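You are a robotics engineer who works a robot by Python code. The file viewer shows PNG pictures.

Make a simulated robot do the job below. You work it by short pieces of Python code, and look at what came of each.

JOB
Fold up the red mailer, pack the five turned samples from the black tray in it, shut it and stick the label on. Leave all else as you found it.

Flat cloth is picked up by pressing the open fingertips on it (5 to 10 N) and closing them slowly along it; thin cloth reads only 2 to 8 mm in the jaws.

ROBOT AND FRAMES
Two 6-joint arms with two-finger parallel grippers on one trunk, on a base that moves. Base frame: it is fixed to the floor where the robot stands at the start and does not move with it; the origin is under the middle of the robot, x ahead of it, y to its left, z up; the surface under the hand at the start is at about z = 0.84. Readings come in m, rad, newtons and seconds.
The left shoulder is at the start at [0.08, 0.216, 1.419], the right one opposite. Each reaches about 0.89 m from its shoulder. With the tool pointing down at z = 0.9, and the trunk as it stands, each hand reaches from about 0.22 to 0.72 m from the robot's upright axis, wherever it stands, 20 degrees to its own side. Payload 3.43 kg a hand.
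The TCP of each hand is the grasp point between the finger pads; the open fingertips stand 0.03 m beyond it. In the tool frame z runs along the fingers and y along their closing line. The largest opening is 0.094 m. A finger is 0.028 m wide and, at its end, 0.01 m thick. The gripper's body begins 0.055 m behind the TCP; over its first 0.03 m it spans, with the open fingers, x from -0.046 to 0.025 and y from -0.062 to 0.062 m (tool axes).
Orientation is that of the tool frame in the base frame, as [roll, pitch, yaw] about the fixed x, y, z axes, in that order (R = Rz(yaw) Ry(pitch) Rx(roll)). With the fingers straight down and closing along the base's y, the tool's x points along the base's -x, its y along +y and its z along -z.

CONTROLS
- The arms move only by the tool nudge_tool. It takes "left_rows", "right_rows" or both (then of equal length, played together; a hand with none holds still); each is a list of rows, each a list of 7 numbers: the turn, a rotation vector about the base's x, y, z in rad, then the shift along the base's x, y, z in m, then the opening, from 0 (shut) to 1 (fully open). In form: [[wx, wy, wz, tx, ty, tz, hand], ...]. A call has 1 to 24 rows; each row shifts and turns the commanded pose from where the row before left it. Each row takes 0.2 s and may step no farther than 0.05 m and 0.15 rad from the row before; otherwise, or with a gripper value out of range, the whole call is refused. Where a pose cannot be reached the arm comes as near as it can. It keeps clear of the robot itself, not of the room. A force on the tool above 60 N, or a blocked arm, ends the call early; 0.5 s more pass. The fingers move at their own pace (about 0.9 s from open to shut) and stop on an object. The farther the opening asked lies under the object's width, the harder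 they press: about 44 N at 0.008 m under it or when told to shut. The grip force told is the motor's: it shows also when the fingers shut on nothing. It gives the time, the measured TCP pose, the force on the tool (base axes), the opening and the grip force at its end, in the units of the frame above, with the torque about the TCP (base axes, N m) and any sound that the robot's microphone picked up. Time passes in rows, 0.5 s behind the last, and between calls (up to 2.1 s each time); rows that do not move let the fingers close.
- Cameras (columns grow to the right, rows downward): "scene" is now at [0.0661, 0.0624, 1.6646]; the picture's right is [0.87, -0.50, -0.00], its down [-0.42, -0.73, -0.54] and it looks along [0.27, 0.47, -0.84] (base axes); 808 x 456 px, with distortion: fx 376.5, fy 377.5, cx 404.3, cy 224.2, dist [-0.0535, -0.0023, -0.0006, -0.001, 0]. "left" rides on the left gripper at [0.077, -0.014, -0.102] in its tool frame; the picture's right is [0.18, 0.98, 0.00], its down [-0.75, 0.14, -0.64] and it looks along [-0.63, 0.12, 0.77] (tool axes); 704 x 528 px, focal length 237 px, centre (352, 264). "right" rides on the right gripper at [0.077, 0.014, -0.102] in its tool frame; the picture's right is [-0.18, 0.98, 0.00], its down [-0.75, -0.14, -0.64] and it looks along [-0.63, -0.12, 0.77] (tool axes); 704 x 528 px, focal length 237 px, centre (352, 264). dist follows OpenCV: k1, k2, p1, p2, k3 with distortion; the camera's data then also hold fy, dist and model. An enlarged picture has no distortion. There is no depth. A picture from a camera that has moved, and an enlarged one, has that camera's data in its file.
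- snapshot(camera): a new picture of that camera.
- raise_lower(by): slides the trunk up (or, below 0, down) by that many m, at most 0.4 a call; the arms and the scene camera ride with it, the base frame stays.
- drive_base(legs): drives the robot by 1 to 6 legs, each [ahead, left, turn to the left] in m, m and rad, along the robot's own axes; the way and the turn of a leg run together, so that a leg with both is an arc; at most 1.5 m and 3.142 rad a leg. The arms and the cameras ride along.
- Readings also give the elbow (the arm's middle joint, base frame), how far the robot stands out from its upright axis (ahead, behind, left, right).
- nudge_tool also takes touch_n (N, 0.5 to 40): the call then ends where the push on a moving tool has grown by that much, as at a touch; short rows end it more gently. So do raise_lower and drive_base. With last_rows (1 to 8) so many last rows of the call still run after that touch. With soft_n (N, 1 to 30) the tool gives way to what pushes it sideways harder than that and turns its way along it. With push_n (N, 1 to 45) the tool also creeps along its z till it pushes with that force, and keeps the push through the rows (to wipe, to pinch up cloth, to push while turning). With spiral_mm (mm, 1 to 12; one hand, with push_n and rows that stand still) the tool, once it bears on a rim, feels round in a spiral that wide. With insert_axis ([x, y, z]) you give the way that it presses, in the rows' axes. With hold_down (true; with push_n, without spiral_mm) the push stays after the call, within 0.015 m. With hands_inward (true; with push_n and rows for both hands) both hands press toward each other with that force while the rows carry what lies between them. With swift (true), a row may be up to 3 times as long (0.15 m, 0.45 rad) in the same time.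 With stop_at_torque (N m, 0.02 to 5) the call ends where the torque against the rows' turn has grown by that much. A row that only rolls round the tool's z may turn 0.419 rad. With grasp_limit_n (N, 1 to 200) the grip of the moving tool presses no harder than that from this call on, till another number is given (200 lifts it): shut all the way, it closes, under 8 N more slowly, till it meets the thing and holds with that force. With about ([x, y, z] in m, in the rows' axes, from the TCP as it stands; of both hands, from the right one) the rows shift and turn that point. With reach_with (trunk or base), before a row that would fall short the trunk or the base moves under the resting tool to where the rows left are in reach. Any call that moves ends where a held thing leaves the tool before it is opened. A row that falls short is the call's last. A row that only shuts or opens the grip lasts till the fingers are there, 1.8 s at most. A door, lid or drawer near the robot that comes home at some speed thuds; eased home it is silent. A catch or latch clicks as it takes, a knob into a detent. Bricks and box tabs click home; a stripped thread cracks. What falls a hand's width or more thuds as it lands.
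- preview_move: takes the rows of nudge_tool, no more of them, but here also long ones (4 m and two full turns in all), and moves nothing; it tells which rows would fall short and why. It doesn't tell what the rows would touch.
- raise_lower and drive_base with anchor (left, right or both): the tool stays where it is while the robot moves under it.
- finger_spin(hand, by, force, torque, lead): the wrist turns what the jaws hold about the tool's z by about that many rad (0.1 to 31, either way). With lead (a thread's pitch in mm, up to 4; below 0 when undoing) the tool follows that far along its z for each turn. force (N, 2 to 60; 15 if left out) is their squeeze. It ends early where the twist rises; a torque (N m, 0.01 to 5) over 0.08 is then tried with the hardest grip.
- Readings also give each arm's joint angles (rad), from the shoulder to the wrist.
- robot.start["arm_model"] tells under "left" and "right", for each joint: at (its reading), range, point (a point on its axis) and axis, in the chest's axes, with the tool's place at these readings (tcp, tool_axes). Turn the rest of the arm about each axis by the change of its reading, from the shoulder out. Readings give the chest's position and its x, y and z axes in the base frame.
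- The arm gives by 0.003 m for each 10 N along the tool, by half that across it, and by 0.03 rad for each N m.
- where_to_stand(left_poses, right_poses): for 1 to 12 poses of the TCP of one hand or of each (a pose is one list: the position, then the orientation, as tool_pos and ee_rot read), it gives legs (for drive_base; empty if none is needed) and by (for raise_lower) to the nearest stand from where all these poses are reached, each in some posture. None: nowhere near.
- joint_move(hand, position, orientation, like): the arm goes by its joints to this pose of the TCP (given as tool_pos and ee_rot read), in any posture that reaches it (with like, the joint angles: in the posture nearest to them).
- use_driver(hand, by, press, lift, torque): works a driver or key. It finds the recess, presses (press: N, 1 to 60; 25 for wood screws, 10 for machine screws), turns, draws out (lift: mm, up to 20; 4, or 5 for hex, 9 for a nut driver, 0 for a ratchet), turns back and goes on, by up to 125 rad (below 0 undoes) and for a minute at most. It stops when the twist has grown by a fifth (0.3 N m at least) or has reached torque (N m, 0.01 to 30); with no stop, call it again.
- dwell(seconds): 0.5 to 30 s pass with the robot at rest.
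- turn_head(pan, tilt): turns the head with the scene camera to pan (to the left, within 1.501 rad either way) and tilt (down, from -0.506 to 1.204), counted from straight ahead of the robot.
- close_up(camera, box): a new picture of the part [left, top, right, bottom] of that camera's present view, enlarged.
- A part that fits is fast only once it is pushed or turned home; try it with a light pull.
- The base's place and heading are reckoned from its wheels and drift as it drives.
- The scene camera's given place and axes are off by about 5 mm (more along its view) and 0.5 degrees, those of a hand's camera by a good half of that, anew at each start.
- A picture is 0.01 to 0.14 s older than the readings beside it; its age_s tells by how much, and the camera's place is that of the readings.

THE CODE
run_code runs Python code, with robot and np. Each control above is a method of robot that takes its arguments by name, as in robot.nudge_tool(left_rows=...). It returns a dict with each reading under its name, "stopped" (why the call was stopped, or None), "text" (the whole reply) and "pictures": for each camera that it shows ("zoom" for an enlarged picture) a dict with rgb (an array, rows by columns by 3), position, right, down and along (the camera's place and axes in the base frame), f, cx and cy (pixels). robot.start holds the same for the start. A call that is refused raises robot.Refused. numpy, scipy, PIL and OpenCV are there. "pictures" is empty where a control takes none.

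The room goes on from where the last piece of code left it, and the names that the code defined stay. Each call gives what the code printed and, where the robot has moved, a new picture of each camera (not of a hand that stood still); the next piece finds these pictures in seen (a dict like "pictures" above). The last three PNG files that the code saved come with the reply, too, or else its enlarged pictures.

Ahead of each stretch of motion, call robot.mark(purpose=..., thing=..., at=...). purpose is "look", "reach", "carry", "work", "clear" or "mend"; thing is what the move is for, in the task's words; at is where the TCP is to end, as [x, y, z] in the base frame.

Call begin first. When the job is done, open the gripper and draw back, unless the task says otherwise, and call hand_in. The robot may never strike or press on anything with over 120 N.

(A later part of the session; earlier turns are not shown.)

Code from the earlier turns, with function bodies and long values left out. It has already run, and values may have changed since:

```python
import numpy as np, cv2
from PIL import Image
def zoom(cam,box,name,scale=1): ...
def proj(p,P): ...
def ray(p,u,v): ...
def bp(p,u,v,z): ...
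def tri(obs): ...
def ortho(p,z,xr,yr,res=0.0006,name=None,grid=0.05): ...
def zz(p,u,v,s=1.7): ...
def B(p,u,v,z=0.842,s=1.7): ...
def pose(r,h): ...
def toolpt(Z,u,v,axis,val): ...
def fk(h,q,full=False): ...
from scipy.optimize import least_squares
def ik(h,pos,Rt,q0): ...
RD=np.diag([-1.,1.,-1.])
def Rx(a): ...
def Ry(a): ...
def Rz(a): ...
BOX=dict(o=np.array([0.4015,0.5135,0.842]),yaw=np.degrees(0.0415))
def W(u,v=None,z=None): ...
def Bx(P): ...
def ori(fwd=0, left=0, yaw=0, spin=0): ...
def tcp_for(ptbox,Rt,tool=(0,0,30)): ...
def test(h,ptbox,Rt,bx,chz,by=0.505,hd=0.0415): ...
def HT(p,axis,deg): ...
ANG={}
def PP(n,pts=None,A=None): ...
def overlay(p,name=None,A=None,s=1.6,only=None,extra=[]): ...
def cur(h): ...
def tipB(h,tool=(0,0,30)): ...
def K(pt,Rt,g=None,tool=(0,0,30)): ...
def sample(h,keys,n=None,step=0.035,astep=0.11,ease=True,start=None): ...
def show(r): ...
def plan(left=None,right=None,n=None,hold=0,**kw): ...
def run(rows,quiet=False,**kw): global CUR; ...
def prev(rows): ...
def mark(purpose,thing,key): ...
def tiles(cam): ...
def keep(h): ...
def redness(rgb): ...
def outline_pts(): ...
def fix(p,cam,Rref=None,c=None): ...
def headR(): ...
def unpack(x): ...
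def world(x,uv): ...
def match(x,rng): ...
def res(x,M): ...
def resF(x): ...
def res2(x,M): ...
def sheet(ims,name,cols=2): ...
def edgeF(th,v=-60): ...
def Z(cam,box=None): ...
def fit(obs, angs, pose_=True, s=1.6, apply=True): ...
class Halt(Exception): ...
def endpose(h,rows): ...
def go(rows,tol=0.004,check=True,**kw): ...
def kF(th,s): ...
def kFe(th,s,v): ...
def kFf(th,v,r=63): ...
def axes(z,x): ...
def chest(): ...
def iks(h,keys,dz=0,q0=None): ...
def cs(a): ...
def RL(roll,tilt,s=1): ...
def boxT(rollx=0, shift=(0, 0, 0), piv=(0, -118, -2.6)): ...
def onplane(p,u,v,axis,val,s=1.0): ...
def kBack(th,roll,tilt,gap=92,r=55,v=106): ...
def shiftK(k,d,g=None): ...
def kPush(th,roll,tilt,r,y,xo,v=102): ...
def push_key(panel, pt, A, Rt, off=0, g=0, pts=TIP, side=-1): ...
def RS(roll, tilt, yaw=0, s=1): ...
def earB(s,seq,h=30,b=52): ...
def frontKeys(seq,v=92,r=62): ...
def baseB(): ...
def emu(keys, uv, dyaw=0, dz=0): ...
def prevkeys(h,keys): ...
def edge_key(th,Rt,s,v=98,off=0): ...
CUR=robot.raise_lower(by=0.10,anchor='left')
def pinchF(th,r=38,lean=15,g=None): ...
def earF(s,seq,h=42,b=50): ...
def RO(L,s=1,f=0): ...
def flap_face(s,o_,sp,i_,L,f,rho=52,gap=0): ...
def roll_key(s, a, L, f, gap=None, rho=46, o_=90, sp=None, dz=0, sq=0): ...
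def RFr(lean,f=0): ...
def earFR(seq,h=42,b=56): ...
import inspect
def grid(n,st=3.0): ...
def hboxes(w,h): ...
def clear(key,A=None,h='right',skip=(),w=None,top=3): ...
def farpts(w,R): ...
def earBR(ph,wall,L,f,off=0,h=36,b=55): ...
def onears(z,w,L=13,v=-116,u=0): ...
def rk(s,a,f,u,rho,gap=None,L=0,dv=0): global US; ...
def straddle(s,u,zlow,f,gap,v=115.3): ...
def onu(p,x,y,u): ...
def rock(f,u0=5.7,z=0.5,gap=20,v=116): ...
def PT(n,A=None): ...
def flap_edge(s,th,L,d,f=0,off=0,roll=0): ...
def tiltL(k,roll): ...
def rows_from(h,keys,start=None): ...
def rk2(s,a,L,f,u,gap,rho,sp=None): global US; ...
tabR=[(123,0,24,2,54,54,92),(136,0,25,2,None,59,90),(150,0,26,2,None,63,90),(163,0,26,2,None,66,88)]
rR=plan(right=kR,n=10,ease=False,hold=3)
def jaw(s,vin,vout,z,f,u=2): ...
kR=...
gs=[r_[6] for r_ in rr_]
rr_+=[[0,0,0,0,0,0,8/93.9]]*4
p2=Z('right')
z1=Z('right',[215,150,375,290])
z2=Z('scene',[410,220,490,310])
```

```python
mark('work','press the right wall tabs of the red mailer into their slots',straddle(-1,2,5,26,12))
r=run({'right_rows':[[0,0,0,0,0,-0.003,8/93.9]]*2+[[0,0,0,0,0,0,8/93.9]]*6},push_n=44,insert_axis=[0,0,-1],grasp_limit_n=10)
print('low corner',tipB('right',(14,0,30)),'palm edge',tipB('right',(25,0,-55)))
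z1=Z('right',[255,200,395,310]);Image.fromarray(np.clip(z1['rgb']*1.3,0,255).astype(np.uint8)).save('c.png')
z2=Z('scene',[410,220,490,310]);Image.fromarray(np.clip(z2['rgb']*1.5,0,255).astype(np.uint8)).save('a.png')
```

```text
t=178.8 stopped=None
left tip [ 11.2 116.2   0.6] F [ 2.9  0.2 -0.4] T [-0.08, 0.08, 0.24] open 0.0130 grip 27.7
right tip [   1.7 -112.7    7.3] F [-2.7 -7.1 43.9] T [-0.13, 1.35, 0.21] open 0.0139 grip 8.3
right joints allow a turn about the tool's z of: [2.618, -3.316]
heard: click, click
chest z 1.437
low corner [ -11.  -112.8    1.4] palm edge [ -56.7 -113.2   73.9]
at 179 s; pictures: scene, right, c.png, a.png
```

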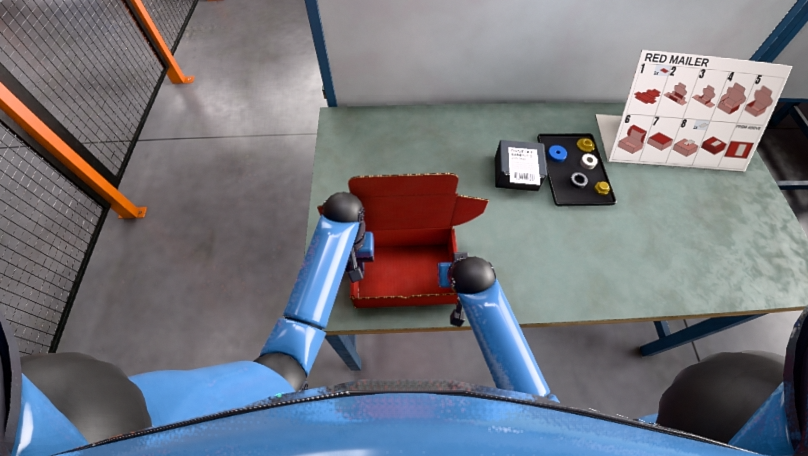

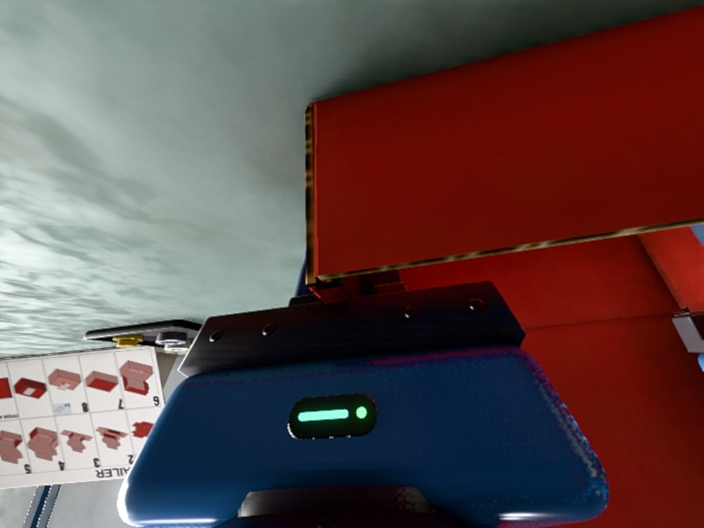

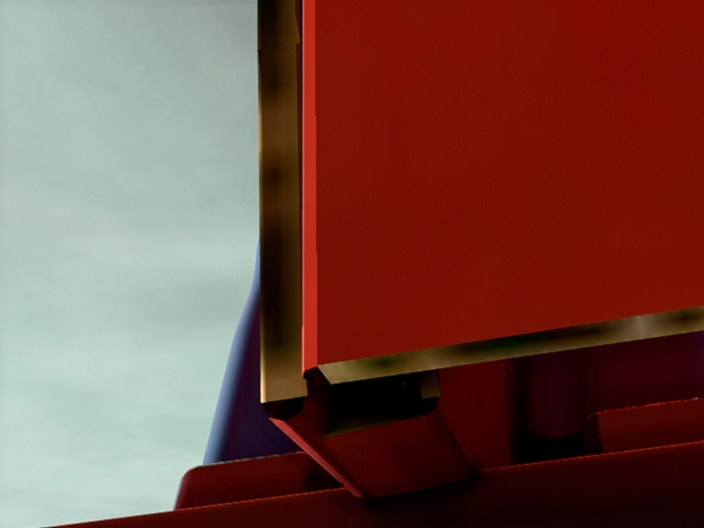

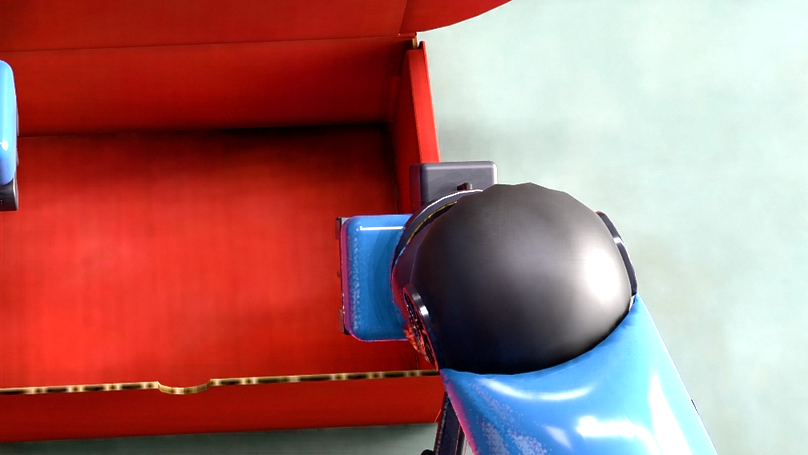

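```python
ANG.update(sR=90,iR=90,oR=90)
zt=Z('scene',[480,120,630,215]);Image.fromarray(zt['rgb']).save('a.png')
zs=Z('scene',[600,45,800,180]);Image.fromarray(zs['rgb']).save('b.png')
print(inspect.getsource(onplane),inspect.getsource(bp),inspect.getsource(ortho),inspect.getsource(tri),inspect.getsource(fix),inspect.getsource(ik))
am=robot.start['arm_model']['right'];print(am)
print(robot.start['text'])
ps=Z('scene');print([np.round(bp(ps,x,y,0.8414),3) for x,y in[(330,333),(560,323),(800,308)]])
```

```text
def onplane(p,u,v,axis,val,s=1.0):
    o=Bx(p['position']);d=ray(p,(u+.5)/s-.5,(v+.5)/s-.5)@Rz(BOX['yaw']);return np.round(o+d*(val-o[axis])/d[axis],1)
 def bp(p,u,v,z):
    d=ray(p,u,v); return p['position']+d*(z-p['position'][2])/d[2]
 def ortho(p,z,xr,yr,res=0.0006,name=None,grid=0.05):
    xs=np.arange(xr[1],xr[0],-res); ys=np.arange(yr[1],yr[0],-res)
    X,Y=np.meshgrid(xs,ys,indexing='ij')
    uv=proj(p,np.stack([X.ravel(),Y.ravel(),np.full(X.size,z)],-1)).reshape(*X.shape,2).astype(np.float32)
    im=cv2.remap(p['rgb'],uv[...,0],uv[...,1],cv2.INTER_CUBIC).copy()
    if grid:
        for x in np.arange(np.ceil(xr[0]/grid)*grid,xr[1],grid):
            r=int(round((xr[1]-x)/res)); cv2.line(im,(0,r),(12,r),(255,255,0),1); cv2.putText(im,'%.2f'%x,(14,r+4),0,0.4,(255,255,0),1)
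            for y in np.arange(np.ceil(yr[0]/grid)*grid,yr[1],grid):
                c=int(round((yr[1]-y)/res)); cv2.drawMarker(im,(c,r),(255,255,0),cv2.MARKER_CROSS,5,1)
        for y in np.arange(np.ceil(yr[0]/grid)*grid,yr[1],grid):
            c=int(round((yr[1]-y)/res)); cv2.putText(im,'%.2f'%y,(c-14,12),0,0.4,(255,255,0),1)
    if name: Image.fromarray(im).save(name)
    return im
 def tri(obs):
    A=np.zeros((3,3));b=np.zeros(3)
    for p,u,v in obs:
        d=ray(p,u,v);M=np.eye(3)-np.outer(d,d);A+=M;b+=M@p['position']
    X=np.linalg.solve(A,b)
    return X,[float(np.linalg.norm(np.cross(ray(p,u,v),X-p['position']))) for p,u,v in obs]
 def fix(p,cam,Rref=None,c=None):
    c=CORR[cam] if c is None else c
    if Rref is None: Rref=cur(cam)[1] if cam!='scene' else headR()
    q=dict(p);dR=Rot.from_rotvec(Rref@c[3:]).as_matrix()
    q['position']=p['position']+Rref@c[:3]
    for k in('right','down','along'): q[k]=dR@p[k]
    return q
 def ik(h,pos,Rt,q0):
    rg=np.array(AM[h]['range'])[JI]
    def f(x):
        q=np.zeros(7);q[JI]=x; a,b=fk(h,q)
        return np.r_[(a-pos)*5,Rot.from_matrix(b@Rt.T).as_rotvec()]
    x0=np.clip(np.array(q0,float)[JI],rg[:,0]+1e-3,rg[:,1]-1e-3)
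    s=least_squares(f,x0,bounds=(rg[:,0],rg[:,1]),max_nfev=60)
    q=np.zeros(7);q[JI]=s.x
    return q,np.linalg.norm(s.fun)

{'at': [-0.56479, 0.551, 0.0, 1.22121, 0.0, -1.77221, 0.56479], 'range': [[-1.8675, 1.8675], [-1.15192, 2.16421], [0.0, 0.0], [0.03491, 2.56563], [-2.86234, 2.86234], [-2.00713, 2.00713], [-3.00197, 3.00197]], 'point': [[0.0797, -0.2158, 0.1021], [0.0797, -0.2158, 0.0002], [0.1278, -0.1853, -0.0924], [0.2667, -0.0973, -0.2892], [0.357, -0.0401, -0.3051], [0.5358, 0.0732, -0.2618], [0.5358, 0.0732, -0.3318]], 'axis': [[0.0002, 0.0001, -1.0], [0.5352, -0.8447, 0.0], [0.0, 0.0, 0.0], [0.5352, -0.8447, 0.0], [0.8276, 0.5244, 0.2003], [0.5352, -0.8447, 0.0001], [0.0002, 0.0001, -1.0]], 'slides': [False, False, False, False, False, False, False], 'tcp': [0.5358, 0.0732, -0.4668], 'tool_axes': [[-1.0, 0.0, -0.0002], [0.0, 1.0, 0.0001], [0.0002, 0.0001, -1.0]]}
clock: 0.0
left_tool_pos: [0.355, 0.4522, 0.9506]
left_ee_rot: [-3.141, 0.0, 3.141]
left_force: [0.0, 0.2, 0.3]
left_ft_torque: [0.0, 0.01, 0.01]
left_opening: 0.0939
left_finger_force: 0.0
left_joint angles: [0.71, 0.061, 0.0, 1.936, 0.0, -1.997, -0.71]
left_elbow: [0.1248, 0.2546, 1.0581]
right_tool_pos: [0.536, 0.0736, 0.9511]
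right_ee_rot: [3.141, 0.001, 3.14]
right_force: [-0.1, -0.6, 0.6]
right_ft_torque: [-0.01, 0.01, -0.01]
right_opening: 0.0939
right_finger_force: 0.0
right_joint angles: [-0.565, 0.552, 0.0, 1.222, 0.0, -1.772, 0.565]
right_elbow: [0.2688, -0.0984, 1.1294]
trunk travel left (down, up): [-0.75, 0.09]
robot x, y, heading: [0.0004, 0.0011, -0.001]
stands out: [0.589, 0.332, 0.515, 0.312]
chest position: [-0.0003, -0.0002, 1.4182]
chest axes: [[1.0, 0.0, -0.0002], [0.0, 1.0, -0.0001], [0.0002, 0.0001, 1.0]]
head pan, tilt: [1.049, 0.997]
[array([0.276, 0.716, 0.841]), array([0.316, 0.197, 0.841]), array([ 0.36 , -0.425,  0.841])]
at 179 s; pictures: a.png, b.png
```

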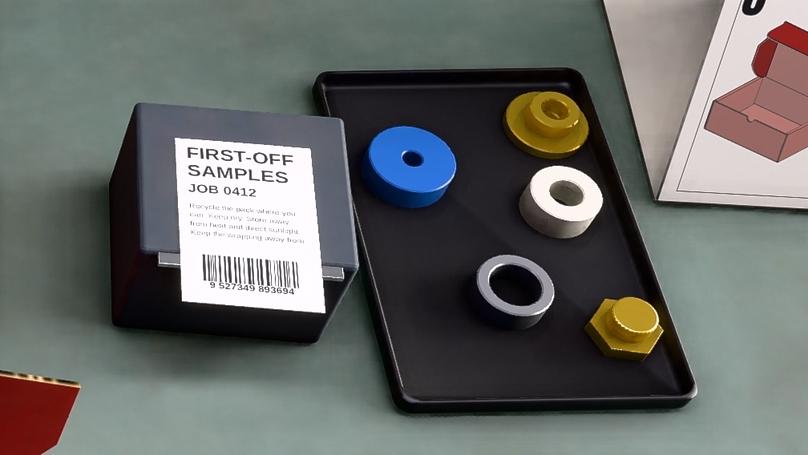

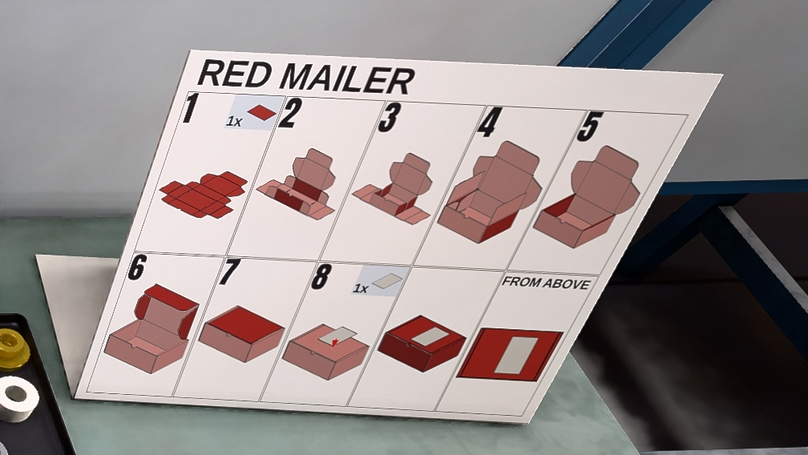

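```python
def campic(h,p,R):
    d=Z(h);p0,R0=cur(h);q=dict(d);T=R@R0.T
    q['position']=p+T@(d['position']-p0)
    for k in('right','down','along'): q[k]=T@d[k]
    return q
Bs=dict(BOX)
out=[]
for o,yw,tip,L,f,pts in[((0.40488,0.54956,0.844),4.23,(-109.3,-171.2,31.8),28,6,[(545,40),(704,238)]),((0.40975,0.55387,0.844),6.68,(0,-116.7,87.5),16,0,[(535,92),(704,220)])]:
    BOX['o']=np.array(o);BOX['yaw']=yw;k=K(tip,RFr(L,f));q=campic('right',k[0],k[1])
    n=np.cross(ray(q,*pts[0]),ray(q,*pts[1]));n/=np.linalg.norm(n)
    print('plane normal',np.round(n,2),'dist from axis at z .84',np.round(n@(q['position']-[-0.01,0.546,0.84]),3),'cam',np.round(q['position'],3))
BOX.update(Bs)
x,y,hd=CUR['robot x, y, heading']
for yy in(0,-0.1,-0.2):
    keys=[K((0,-115,150),RO(0,-1,20))]+[(np.array([x+d,y+yy,0.80]),Rz(2)@Ry(10)@RD,0) for d in(0.3,0.27,0.24,0.21,0.18,0.15,0.12)]
    prevkeys('right',keys)
```

```text
plane normal [0.61 0.79 0.08] dist from axis at z .84 -0.052 cam [0.29  0.237 0.958]
plane normal [0.48 0.88 0.02] dist from axis at z .84 0.015 cam [0.423 0.324 1.041]
right hand would fall short: row 7, 8 (row 7: the arm would meet the robot's body; short by 0.032 m and 0.0 rad; no clear posture reaches the last pose from here; it does with the base -0.071 m ahead and 0.071 to the left; with reach_with the robot looks for a place from which the rows are in reach)
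right hand would fall short: row 6, 7, 8 (row 6: the arm would meet the robot's body; short by 0.006 m and 0.0 rad; no clear posture reaches the last pose from here; it does with the base 0.071 m ahead and 0.071 to the left; it does with the tool turned by [0.524, 0.017, -0.087] rad about the base axes; with reach_with the robot looks for a place from which the rows are in reach)
every row is in reach
at 179 s; pictures: scene
```

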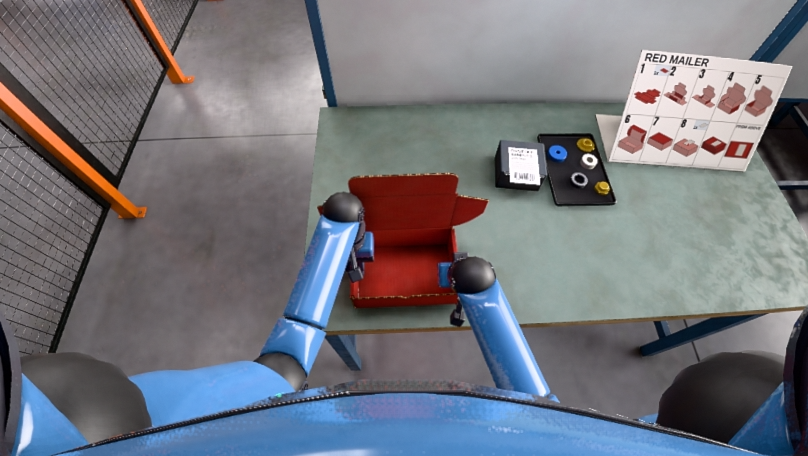

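```python
zt=Z('scene',[485,125,625,212])
ortho(zt,0.862,(0.60,0.93),(-0.05,0.36),res=0.0005,name='a.png')
def ikst(h,key,st,q0):
    x,y,hd,z=st;C=Rz(hd);return ik(h,C.T@(key[0]-[x,y,z]),C.T@key[1],q0)
def Rw(f,yaw): return Rz(yaw)@Ry(-f)@RD
def KW(tip,R,g=None): return (np.array(tip,float)-R@[0,0,0.03],R,g)
kLh=(*cur('left'),0)
for st in[(0.10,0.30,10,1.438),(0.08,0.27,20,1.438),(0.10,0.27,20,1.438),(0.10,0.30,20,1.438),(0.09,0.25,25,1.438),(0.09,0.27,20,1.41)]:
    print(st)
    q,e=ikst('left',kLh,st,CUR['left_joint angles']);print('  L',np.round(q,2),round(e,3))
    for nm,k in[('far',KW((0.875,0.04,0.853),Rw(25,-5))),('far up',KW((0.85,0.04,0.93),Rw(25,-5))),('box',K((15,-60,8),RO(0,-1,25))),('box mid',K((15,30,8),RO(0,-1,25))),('box up',K((0,-60,110),RO(0,-1,25)))]:
        q,e=ikst('right',k,st,[0,0.3,0,1.2,0,-1.4,0]);print('  R',nm,np.round(q,2),round(e,3))
```

```text
(0.1, 0.3, 10, 1.438)
  L [ 0.27 -0.03  0.    1.73 -0.04 -1.8  -0.37] 0.0
  R far [ 0.27  0.73  0.    0.55  0.   -0.84 -0.01] 0.0
  R far up [ 0.27  0.54  0.    1.14  0.   -1.24 -0.01] 0.0
  R box [-1.08  0.15  0.    1.48 -0.41 -1.46  1.2 ] 0.0
  R box mid [-1.15  0.41  0.    1.1  -0.42 -1.39  1.31] 0.0
  R box up [-1.12  0.16  0.    1.78 -0.42 -1.77  1.11] 0.0
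(0.08, 0.27, 20, 1.438)
  L [ 0.09  0.15  0.    1.52 -0.04 -1.77 -0.36] 0.0
  R far [ 0.43  0.64  0.    0.71 -0.   -0.92  0.  ] 0.0
  R far up [ 0.44  0.49  0.    1.21 -0.   -1.27 -0.  ] 0.0
  R box [-0.94  0.15  0.    1.47 -0.41 -1.47  1.24] 0.0
  R box mid [-1.01  0.42  0.    1.08 -0.42 -1.39  1.34] 0.0
  R box up [-0.98  0.17  0.    1.77 -0.42 -1.78  1.14] 0.0
(0.1, 0.27, 20, 1.438)
  L [ 0.11  0.1   0.    1.58 -0.05 -1.78 -0.39] 0.0
  R far [ 0.44  0.55  0.    0.88 -0.   -0.99  0.  ] 0.0
  R far up [ 0.44  0.43  0.    1.31  0.   -1.31 -0.  ] 0.0
  R box [-0.99  0.14  0.    1.49 -0.42 -1.5   1.28] 0.0
  R box mid [-1.04  0.41  0.    1.1  -0.43 -1.42  1.37] 0.0
  R box up [-1.03  0.16  0.    1.79 -0.43 -1.8   1.18] 0.0
(0.1, 0.3, 20, 1.438)
  L [ 0.04  0.06  0.    1.62 -0.04 -1.79 -0.32] 0.0
  R far [ 0.49  0.56  0.    0.85  0.03 -0.98 -0.07] 0.0
  R far up [ 0.5   0.44  0.    1.3   0.03 -1.3  -0.06] 0.0
  R box [-0.97  0.06  0.    1.59 -0.41 -1.51  1.25] 0.0
  R box mid [-1.03  0.31  0.    1.25 -0.42 -1.46  1.34] 0.0
  R box up [-1.01  0.08  0.    1.89 -0.43 -1.81  1.16] 0.0
(0.09, 0.25, 25, 1.438)
  L [ 0.04  0.2   0.    1.45 -0.05 -1.75 -0.4 ] 0.0
  R far [ 0.51  0.53  0.    0.92 -0.01 -1.01  0.01] 0.0
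  R far up [ 0.52  0.42  0.    1.34 -0.   -1.32  0.01] 0.0
  R box [-0.92  0.15  0.    1.47 -0.42 -1.5   1.29] 0.0
  R box mid [-0.97  0.43  0.    1.07 -0.43 -1.41  1.39] 0.0
  R box up [-0.95  0.17  0.    1.77 -0.43 -1.8   1.19] 0.0
(0.09, 0.27, 20, 1.41)
  L [ 0.1   0.12  0.    1.63 -0.04 -1.87 -0.38] 0.0
  R far [ 0.43  0.56  0.    0.94 -0.   -1.07  0.  ] 0.0
  R far up [ 0.44  0.47  0.    1.34  0.   -1.37 -0.  ] 0.0
  R box [-0.97  0.14  0.    1.57 -0.41 -1.57  1.22] 0.0
  R box mid [-1.02  0.4   0.    1.2  -0.42 -1.49  1.32] 0.0
  R box up [-1.    0.18  0.    1.84 -0.44 -1.87  1.12] 0.0
at 179 s; pictures: a.png
```

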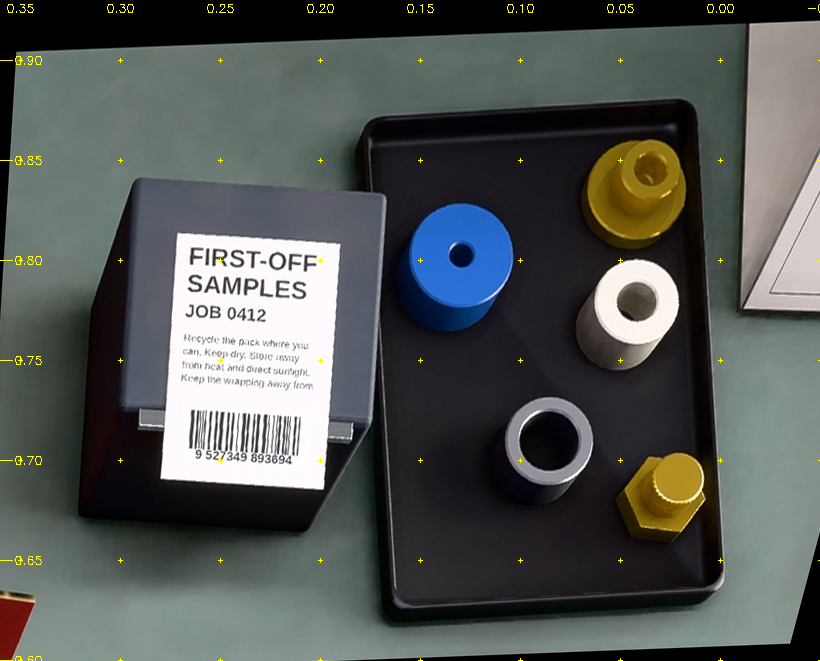

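```python
ST=(0.09,0.28,17)
def emuS(keys,st):
    x,y,hd=CUR['robot x, y, heading'];Rr=Rz(np.degrees(hd)-st[2])
    return [(Rr@(k[0]-[st[0],st[1],0])+[x,y,0],Rr@k[1],k[2]) for k in keys]
def inbox(u,v,z,f=18,w=55,yaw=90): return K((u,v,z),ori(f,0,yaw),w/93.9)
kk=[K((0,-115,120),RO(0,-1,24))]+emuS([KW((0.60,0.08,0.95),Rw(24,-5)),KW((0.84,0.04,0.857),Rw(18,-5)),KW((0.70,0.08,0.97),Rw(24,-5)),inbox(0,-200,115,26,yaw=60),inbox(25,38,105,24),inbox(25,38,8),inbox(-30,8,14),inbox(25,-66,12)],ST)
prevkeys('right',kk);iks('right',kk)
for k in(inbox(25,38,8,w=54),inbox(25,-14,8,w=61),inbox(25,-66,12,w=52),inbox(-30,8,14,w=42),inbox(-28,-46,16,w=36)): print(clear(k,{},top=4))
kO=[K((2,-115,60),RO(0,-1,26),0.32),K((0,-120,98),RO(0,-1,26),0.36),KW((0.375,0.33,0.955),Rw(25,-8),0.55),KW((0.35,0.228,0.94),Rw(24,-20),0.68)]
iks('right',kO);prevkeys('right',kO)
```

```text
right hand would fall short: row 6, 7, 8, 9 (row 6: the arm would meet the other arm; short by 0.111 m and 0.244 rad; another posture of the arm reaches the last pose; with reach_with the robot looks for a place from which the rows are in reach)
   right [ -12. -115.  147.] [-0.35 -0.18  0.    2.19 -0.13 -1.62  0.29] 0.0
   right [ -24. -329.  133.] [ 0.32 -0.19  0.    2.16 -0.03 -1.55  0.06] 0.0
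   right [ 193. -445.   42.] [ 0.39  0.57  0.    0.88 -0.   -1.14 -0.  ] 0.0
   right [  71. -361.  153.] [ 0.32  0.1   0.    1.92 -0.03 -1.6   0.06] 0.0
   right [-90. -29. 142.] [-0.52 -0.31  0.    2.28  0.13 -1.53 -0.27] 0.0
   right [  2. 192. 132.] [-0.78  0.31  0.    1.56  0.22 -1.52 -0.53] 0.0
   right [  3. 195.  37.] [-0.8   0.36  0.    1.21  0.17 -1.31 -0.56] 0.0
   right [-58. 180.  43.] [-0.88  0.2   0.    1.46  0.14 -1.38 -0.47] 0.0
   right [-24.  94.  41.] [-0.67  0.1   0.    1.58  0.2  -1.44 -0.67] 0.0
[(3.8, 'base', 'f+tip'), (5.5, 'tuck', 'wrist'), (6.3, 'table', 'f+tip'), (7.7, 'lid', 'body')]
[(3.7, 'base', 'f-tip'), (5.5, 'tuck', 'wrist'), (6.3, 'table', 'f+tip'), (7.7, 'lid', 'body')]
[(6.4, 'sR', 'palm'), (6.6, 'tuck', 'wrist'), (6.9, 'oR', 'palm'), (7.2, 'iR', 'palm')]
[(9.8, 'base', 'f-tip'), (10.7, 'front', 'palm'), (12.3, 'table', 'f+tip'), (14.5, 'sR', 'cam')]
[(11.7, 'base', 'f+tip'), (13.3, 'front', 'palm'), (14.3, 'table', 'f+tip'), (18.8, 'iR', 'palm')]
   right [ -11. -115.   87.] [-0.35 -0.23  0.    2.04 -0.14 -1.38  0.32] 0.0
   right [ -13. -120.  125.] [-0.34 -0.22  0.    2.15 -0.13 -1.5   0.29] 0.0
   right [ -74. -219.  138.] [-0.03 -0.41  0.    2.34 -0.09 -1.5   0.19] 0.0
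   right [-104. -317.  123.] [ 0.41 -0.44  0.    2.31  0.01 -1.46 -0.02] 0.0
right hand would fall short: row 4 (row 4: the arm would meet the robot's body; short by 0.017 m and 0.035 rad; the last pose is in reach with the trunk moved by -0.1 m; with reach_with the robot looks for a place from which the rows are in reach)
at 179 s; pictures: scene
```

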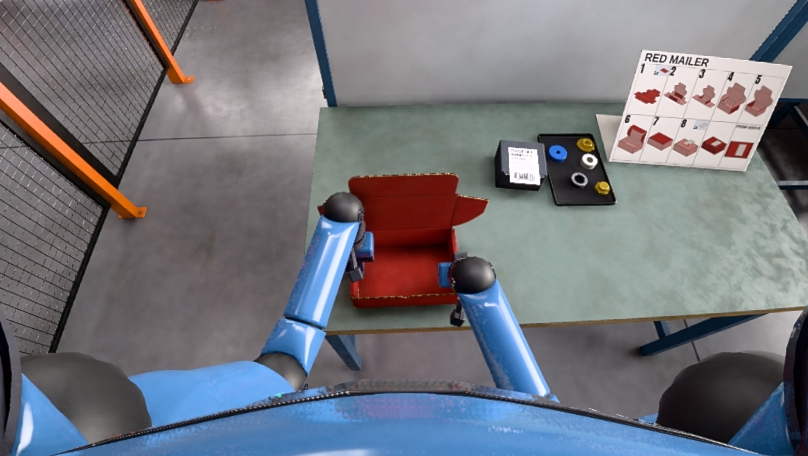

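```python
kO=[K((2,-115,60),RO(0,-1,26),0.32),K((2,-120,100),RO(0,-1,26),0.36),KW((0.42,0.33,0.955),Rw(23,-8),0.55),KW((0.41,0.235,0.945),Rw(20,-20),0.64)]
p0,R0=cur('right');kS=K((2,-115.3,10),RO(0,-1,26))
rr_=[[0,0,0,0,0,0.012,0.32],[0,0,0,0,0,0.010,0.32]]+sample('right',kO,n=10,start=kS[:2])
for r_ in rr_[2:]: r_[6]=max(r_[6],0.32)
prevkeys('right',kO)
mark('clear','right wall of the red mailer',kO[-1])
go({'right_rows':rr_},tol=0.03,grasp_limit_n=30)
print(cur('right')[0],kO[-1][0])
p1=Z('scene',[330,170,510,320]);overlay(p1,'a.png')
```

```text
every row is in reach
t=181.6 stopped=None
left tip [ 13.2 115.9   0.3] F [1.  0.8 0.1] T [-0.07, 0.17, 0.04] open 0.0130 grip 27.9
right tip [ -32.1 -317.5  102.7] F [0.4 0.1 0. ] T [-0.02, 0.01, -0.01] open 0.0603 grip 0.0
right joints allow a turn about the tool's z of: [2.793, -2.967]
chest z 1.438
[0.401  0.2398 0.9749] [0.40035819 0.23850933 0.97319078]
at 182 s; pictures: scene, right, a.png
```

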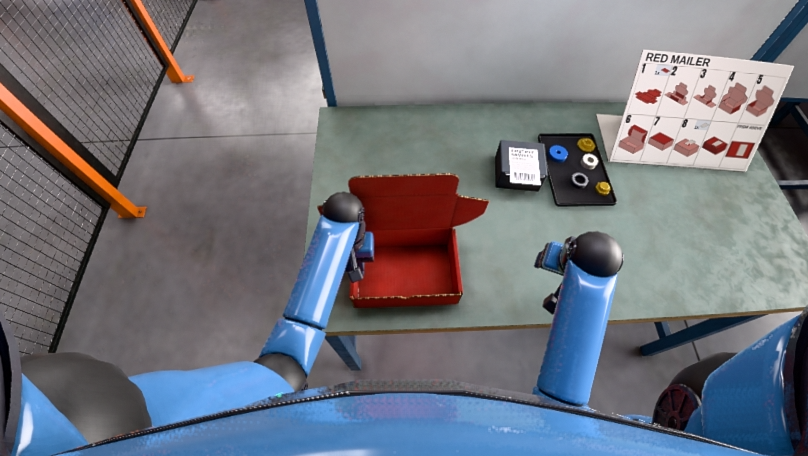

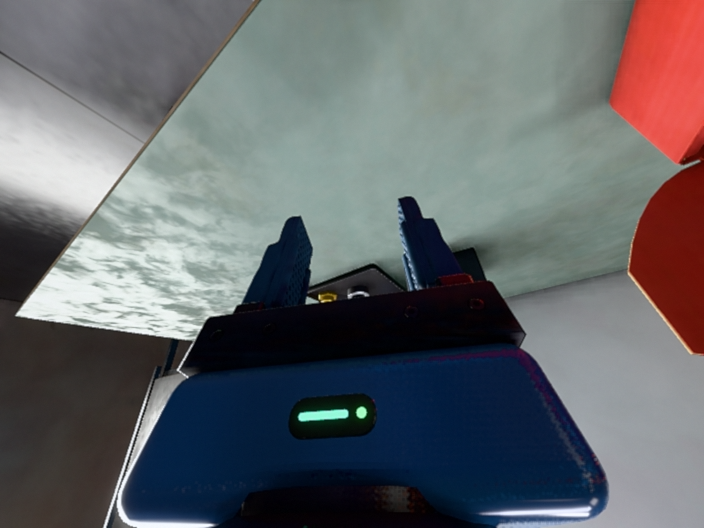

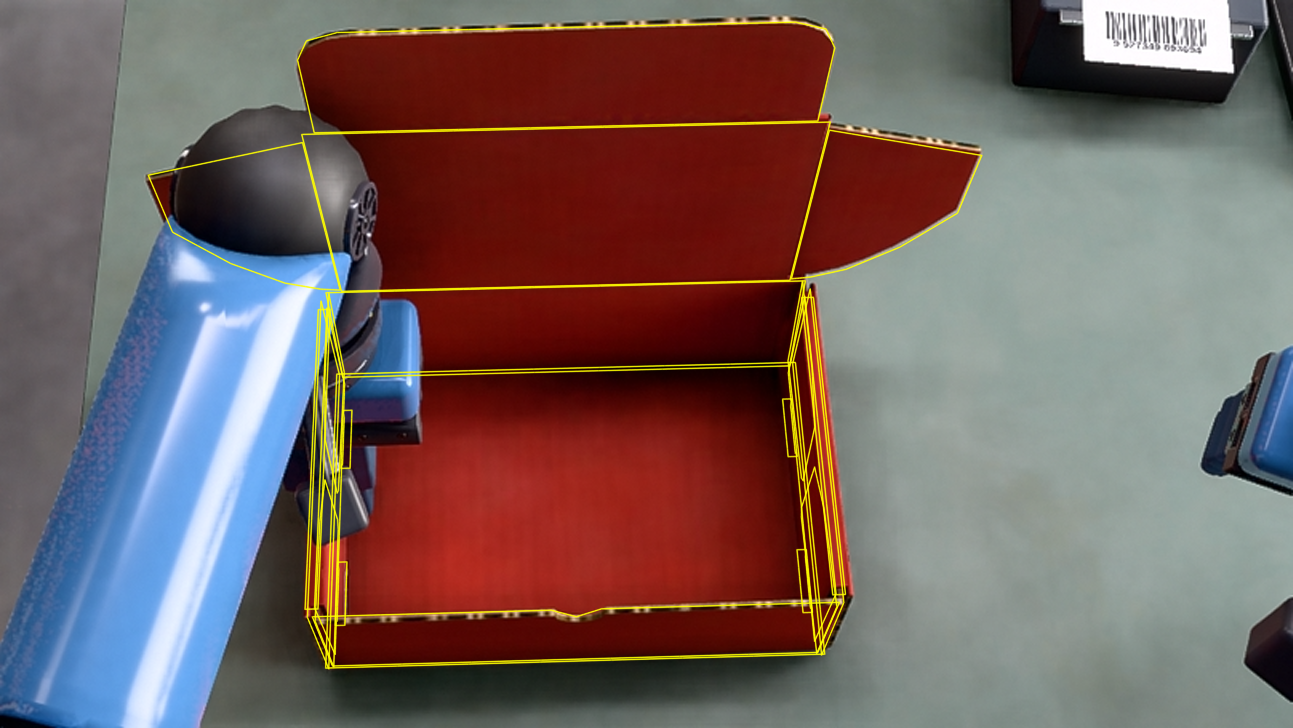

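```python
z2=Z('scene',[425,220,485,310]);Image.fromarray(np.clip(z2['rgb']*1.6,0,255).astype(np.uint8)).save('a.png')
zt0=Z('scene',[485,125,625,212]);Image.fromarray(zt0['rgb']).save('b.png')
def leg_to(st):
    x,y,hd=CUR['robot x, y, heading'];th=np.radians(st[2])-hd
    d=(Rz(np.degrees(hd+th/2)).T@[st[0]-x,st[1]-y,0])[:2]/np.sinc(th/2/np.pi)
    return [float(d[0]),float(d[1]),float(th)]
print(leg_to(ST))
robot.mark(purpose='reach',thing='turned samples in the black tray',at=[0.57,0.10,0.975])
CUR=robot.drive_base(legs=[leg_to(ST)],anchor='left');show(CUR);print(CUR['robot x, y, heading'],cur('right')[0])
ps=Z('scene');overlay(ps,'c.png')
```

```text
[0.05466260573039385, -0.27946357436002855, 0.26070597283903607]
t=187.7 stopped=None
left tip [ 1.060e+01  1.169e+02 -1.000e-01] F [ 0.2 -1.8  3.6] T [-0.07, -0.21, -0.04] open 0.0130 grip 27.7
right tip [ 123.6 -473.9  102.5] F [0.2 0.4 0.9] T [-0.04, 0.04, -0.01] open 0.0603 grip 0.1
chest z 1.437
[0.0926, 0.2816, 0.303] [0.5662 0.0915 0.9747]
at 188 s; pictures: scene, right, a.png, b.png, c.png
```

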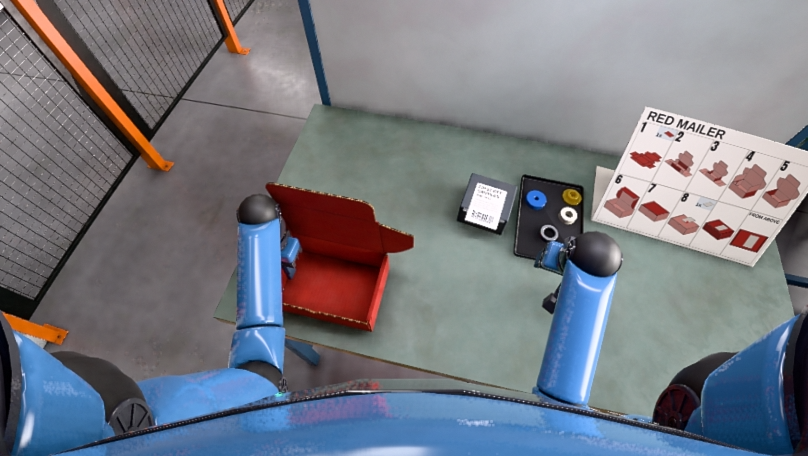

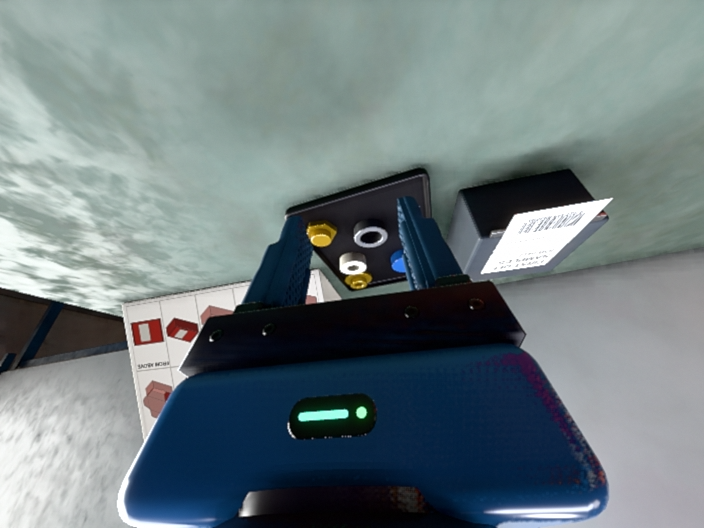

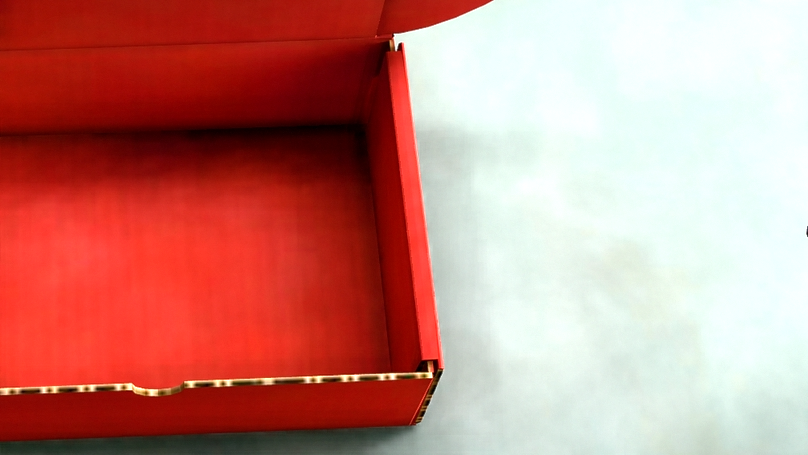

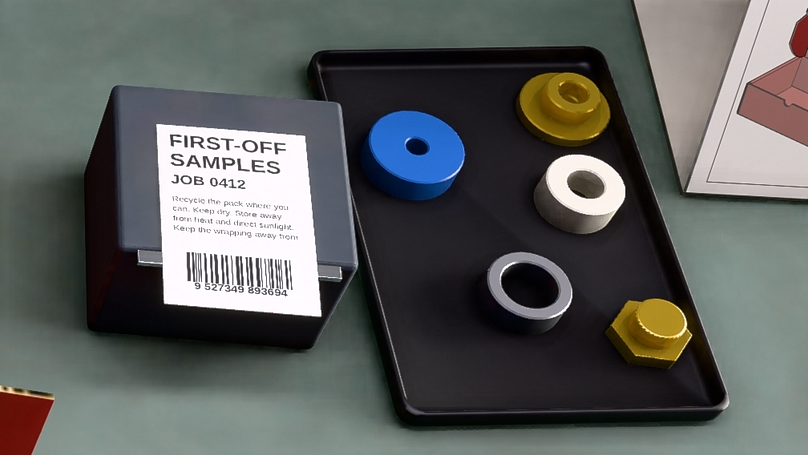

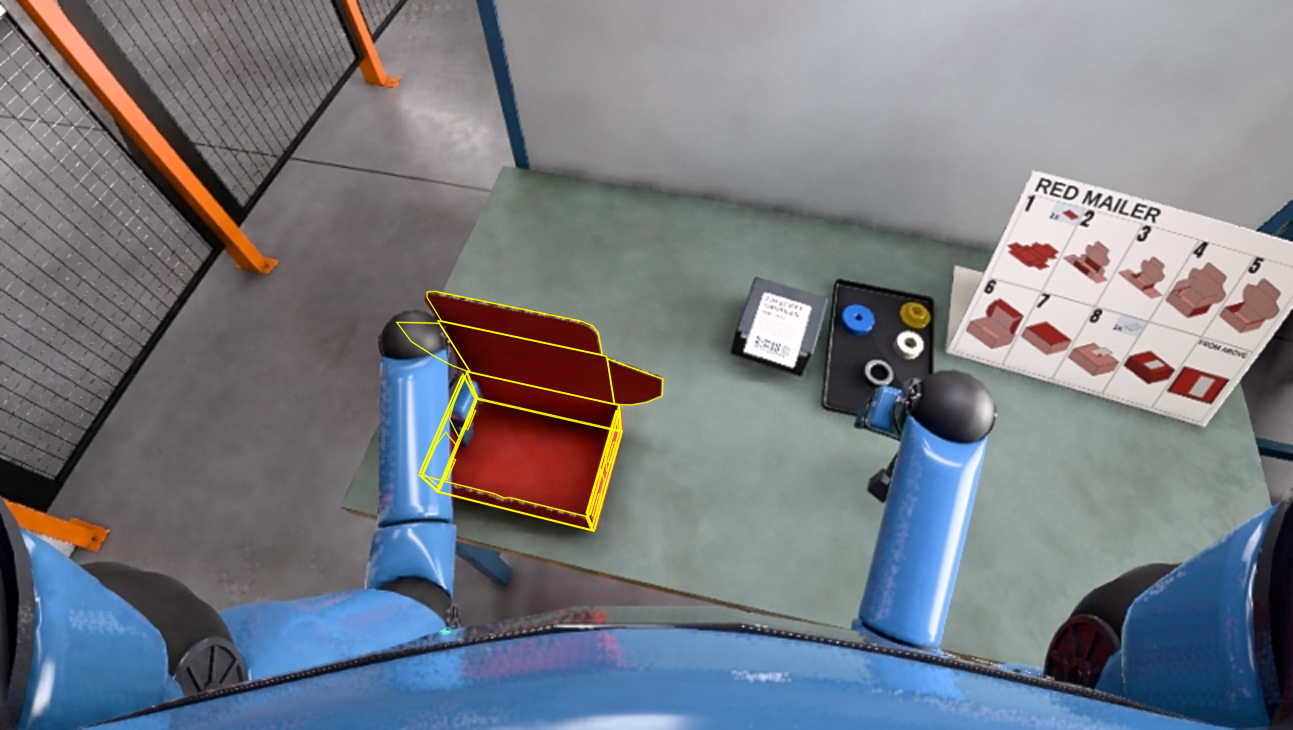

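```python
zs1=Z('scene',[450,160,620,265]);Image.fromarray(zs1['rgb']).save('a.png')
zr1=Z('right',[275,160,445,295]);Image.fromarray(np.clip(zr1['rgb']*1.2,0,255).astype(np.uint8)).save('b.png')
zr2=Z('right',[440,160,620,295]);Image.fromarray(zr2['rgb']).save('c.png')
```

```text
at 188 s; pictures: a.png, b.png, c.png
```

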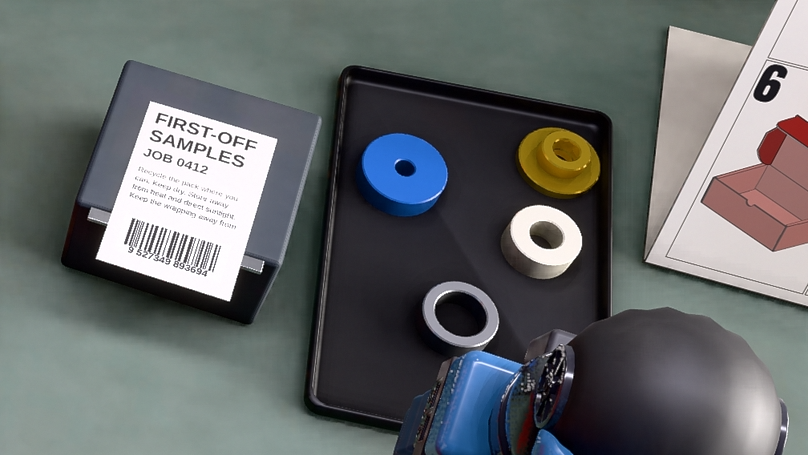

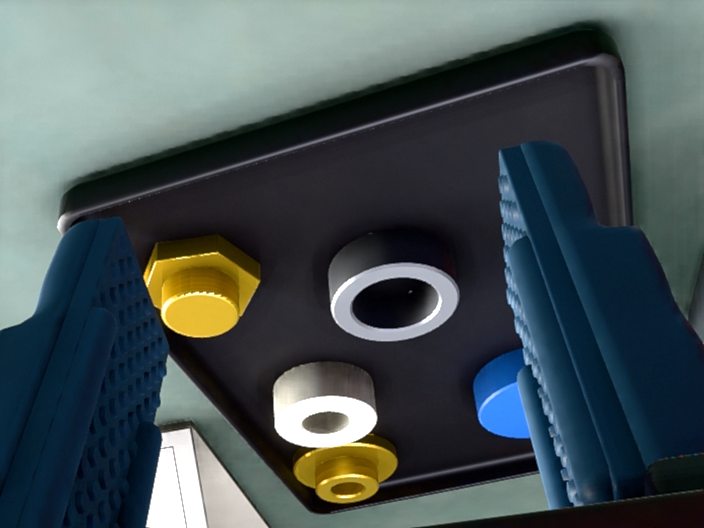

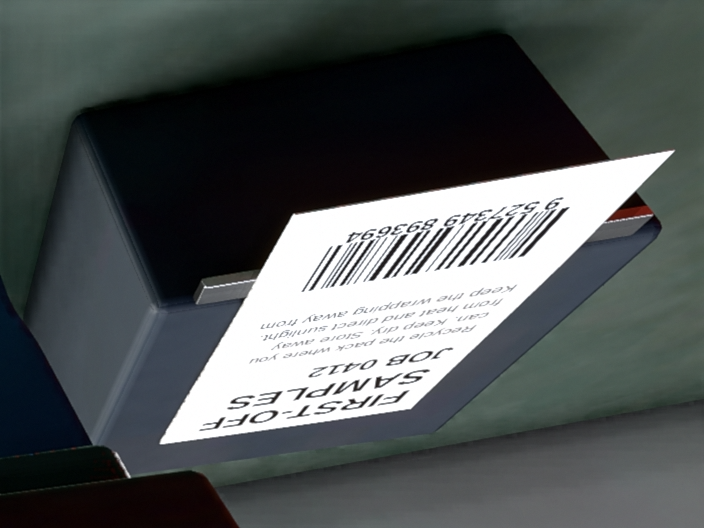

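```python
T_={'steel':[(zs1,460.5,314.5),(zr1,395,302.5),(zt0,529.5,286)],'white':[(zs1,546,235),(zr1,325,421),(zt0,586,184)],'flange':[(zs1,566,150),(zr1,348,489),(zt0,573,92)],'hex':[(zr1,199,315),(zt0,661,320)],'blue':[(zs1,405,167),(zt0,417,147)],
'lab FL':[(zs1,96,260),(zr2,674,151),(zt0,163,304)],'lab FR':[(zs1,229,301),(zr2,293,214),(zt0,321,317)],'lab BR':[(zs1,277,139),(zr2,160,443),(zt0,305,136)],'lab BL':[(zs1,150,101),(zr2,411,409),(zt0,157,124)],
'bar R':[(zs1,260,272),(zr2,203,290),(zt0,341,278)],'bar L':[(zs1,89,218),(zr2,651,215),(zt0,138,262)],'tray FL':[(zs1,311,399),(zr1,612,58),(zt0,404,411)]}
for k,o in T_.items():
    X,r=tri(o[:2]);print(k,np.round(X,4),np.round(np.array(r)*1000,1),'' if len(o)<3 else np.round(bp(*o[2],X[2])-X,4))
```

```text
steel [0.7124 0.0866 0.8573] [2. 2.] [ 0.0001 -0.0035  0.    ]
white [0.7844 0.0431 0.8557] [2. 2.] [ 0.0001 -0.0055 -0.    ]
flange [0.8504 0.0371 0.8565] [2.2 2.2] [-0.     -0.0055  0.    ]
hex [0.6845 0.0268 0.8672] [1.9 1.9] 
blue [0.8014 0.1303 0.8639] [1. 1.] 
lab FL [0.6502 0.2972 0.9154] [0.1 0.1] [ 0.0004  0.0001 -0.    ]
lab FR [0.6464 0.2223 0.9147] [0.7 0.7] [-0.     -0.0016  0.    ]
lab BR [0.761  0.2159 0.9139] [1.5 1.5] [ 0.0008 -0.0035 -0.    ]
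lab BL [0.7653 0.2914 0.9147] [1. 1.] [ 0.001  -0.0029  0.    ]
bar R [0.6699 0.2091 0.9148] [0.4 0.4] [ 0.0005 -0.0016  0.    ]
bar L [0.6758 0.3073 0.9148] [0.5 0.5] [ 0.0005 -0.0003  0.    ]
tray FL [0.6329 0.16   0.8551] [1.1 1.1] [-0.0006  0.0015  0.    ]
at 188 s; pictures: none, as the robot has not moved
```

```python
ZF=0.8445
def circ(c,r,z,n=48): a=np.linspace(0,2*np.pi,n,endpoint=False);return np.c_[c[0]+r*np.cos(a),c[1]+r*np.sin(a),np.full(n,z)]
def drawc(p,cs,name,s=1.6,gain=1.3):
    im=cv2.resize(np.clip(p['rgb']*gain,0,255).astype(np.uint8),None,fx=s,fy=s,interpolation=cv2.INTER_CUBIC)
    for P in cs: cv2.polylines(im,[np.round(((proj(p,P)+.5)*s-.5)*16).astype(np.int32)],True,(255,0,255),1,cv2.LINE_AA,4)
    Image.fromarray(im).save(name)
def fitcyl(p,top,low,h0=0.018,zf=ZF):
    # top: points on the top circle; low: a point on the bottom circle's near edge
    def f(x):
        r=[np.linalg.norm(bp(p,u,v,zf+x[3])[:2]-x[:2])-x[2] for u,v in top]
        return np.array(r+[np.linalg.norm(bp(p,u,v,zf)[:2]-x[:2])-x[2] for u,v in low])*1000
    c=np.mean([bp(p,u,v,zf+h0) for u,v in top],0);return least_squares(f,[c[0],c[1],0.02,h0],x_scale=0.001).x
fs={'white':fitcyl(zs1,[(510,230),(582,240),(540,205),(552,264)],[(540,279)]),'steel':fitcyl(zs1,[(422,311),(499,319),(457,282),(464,347)],[(448,357)]),'blue':fitcyl(zs1,[(362,163),(447,172),(402,134),(408,202)],[(400,216)])}
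fr={'white':fitcyl(zr1,[(273,420),(377,420),(325,396),(326,447)],[(324,362)]),'steel':fitcyl(zr1,[(331,307),(459,298),(392,264),(398,341)],[(388,229)])}
for k in fs: print('scene',k,np.round(fs[k],4))
for k in fr: print('hand',k,np.round(fr[k],4))
zs2=Z('scene',[515,180,600,245])
drawc(zs2,[circ(x,x[2],z) for x in fs.values() for z in(ZF,ZF+x[3])],'a.png')
drawc(zr1,[circ(x,x[2],z) for x in fs.values() for z in(ZF,ZF+x[3])],'b.png')
```

```text
scene white [0.7805 0.0432 0.0209 0.0177]
scene steel [0.7126 0.085  0.0219 0.0141]
scene blue [0.8049 0.13   0.0255 0.0157]
hand white [0.7774 0.0464 0.0212 0.0156]
hand steel [0.71   0.0886 0.0218 0.0146]
at 188 s; pictures: a.png, b.png
```

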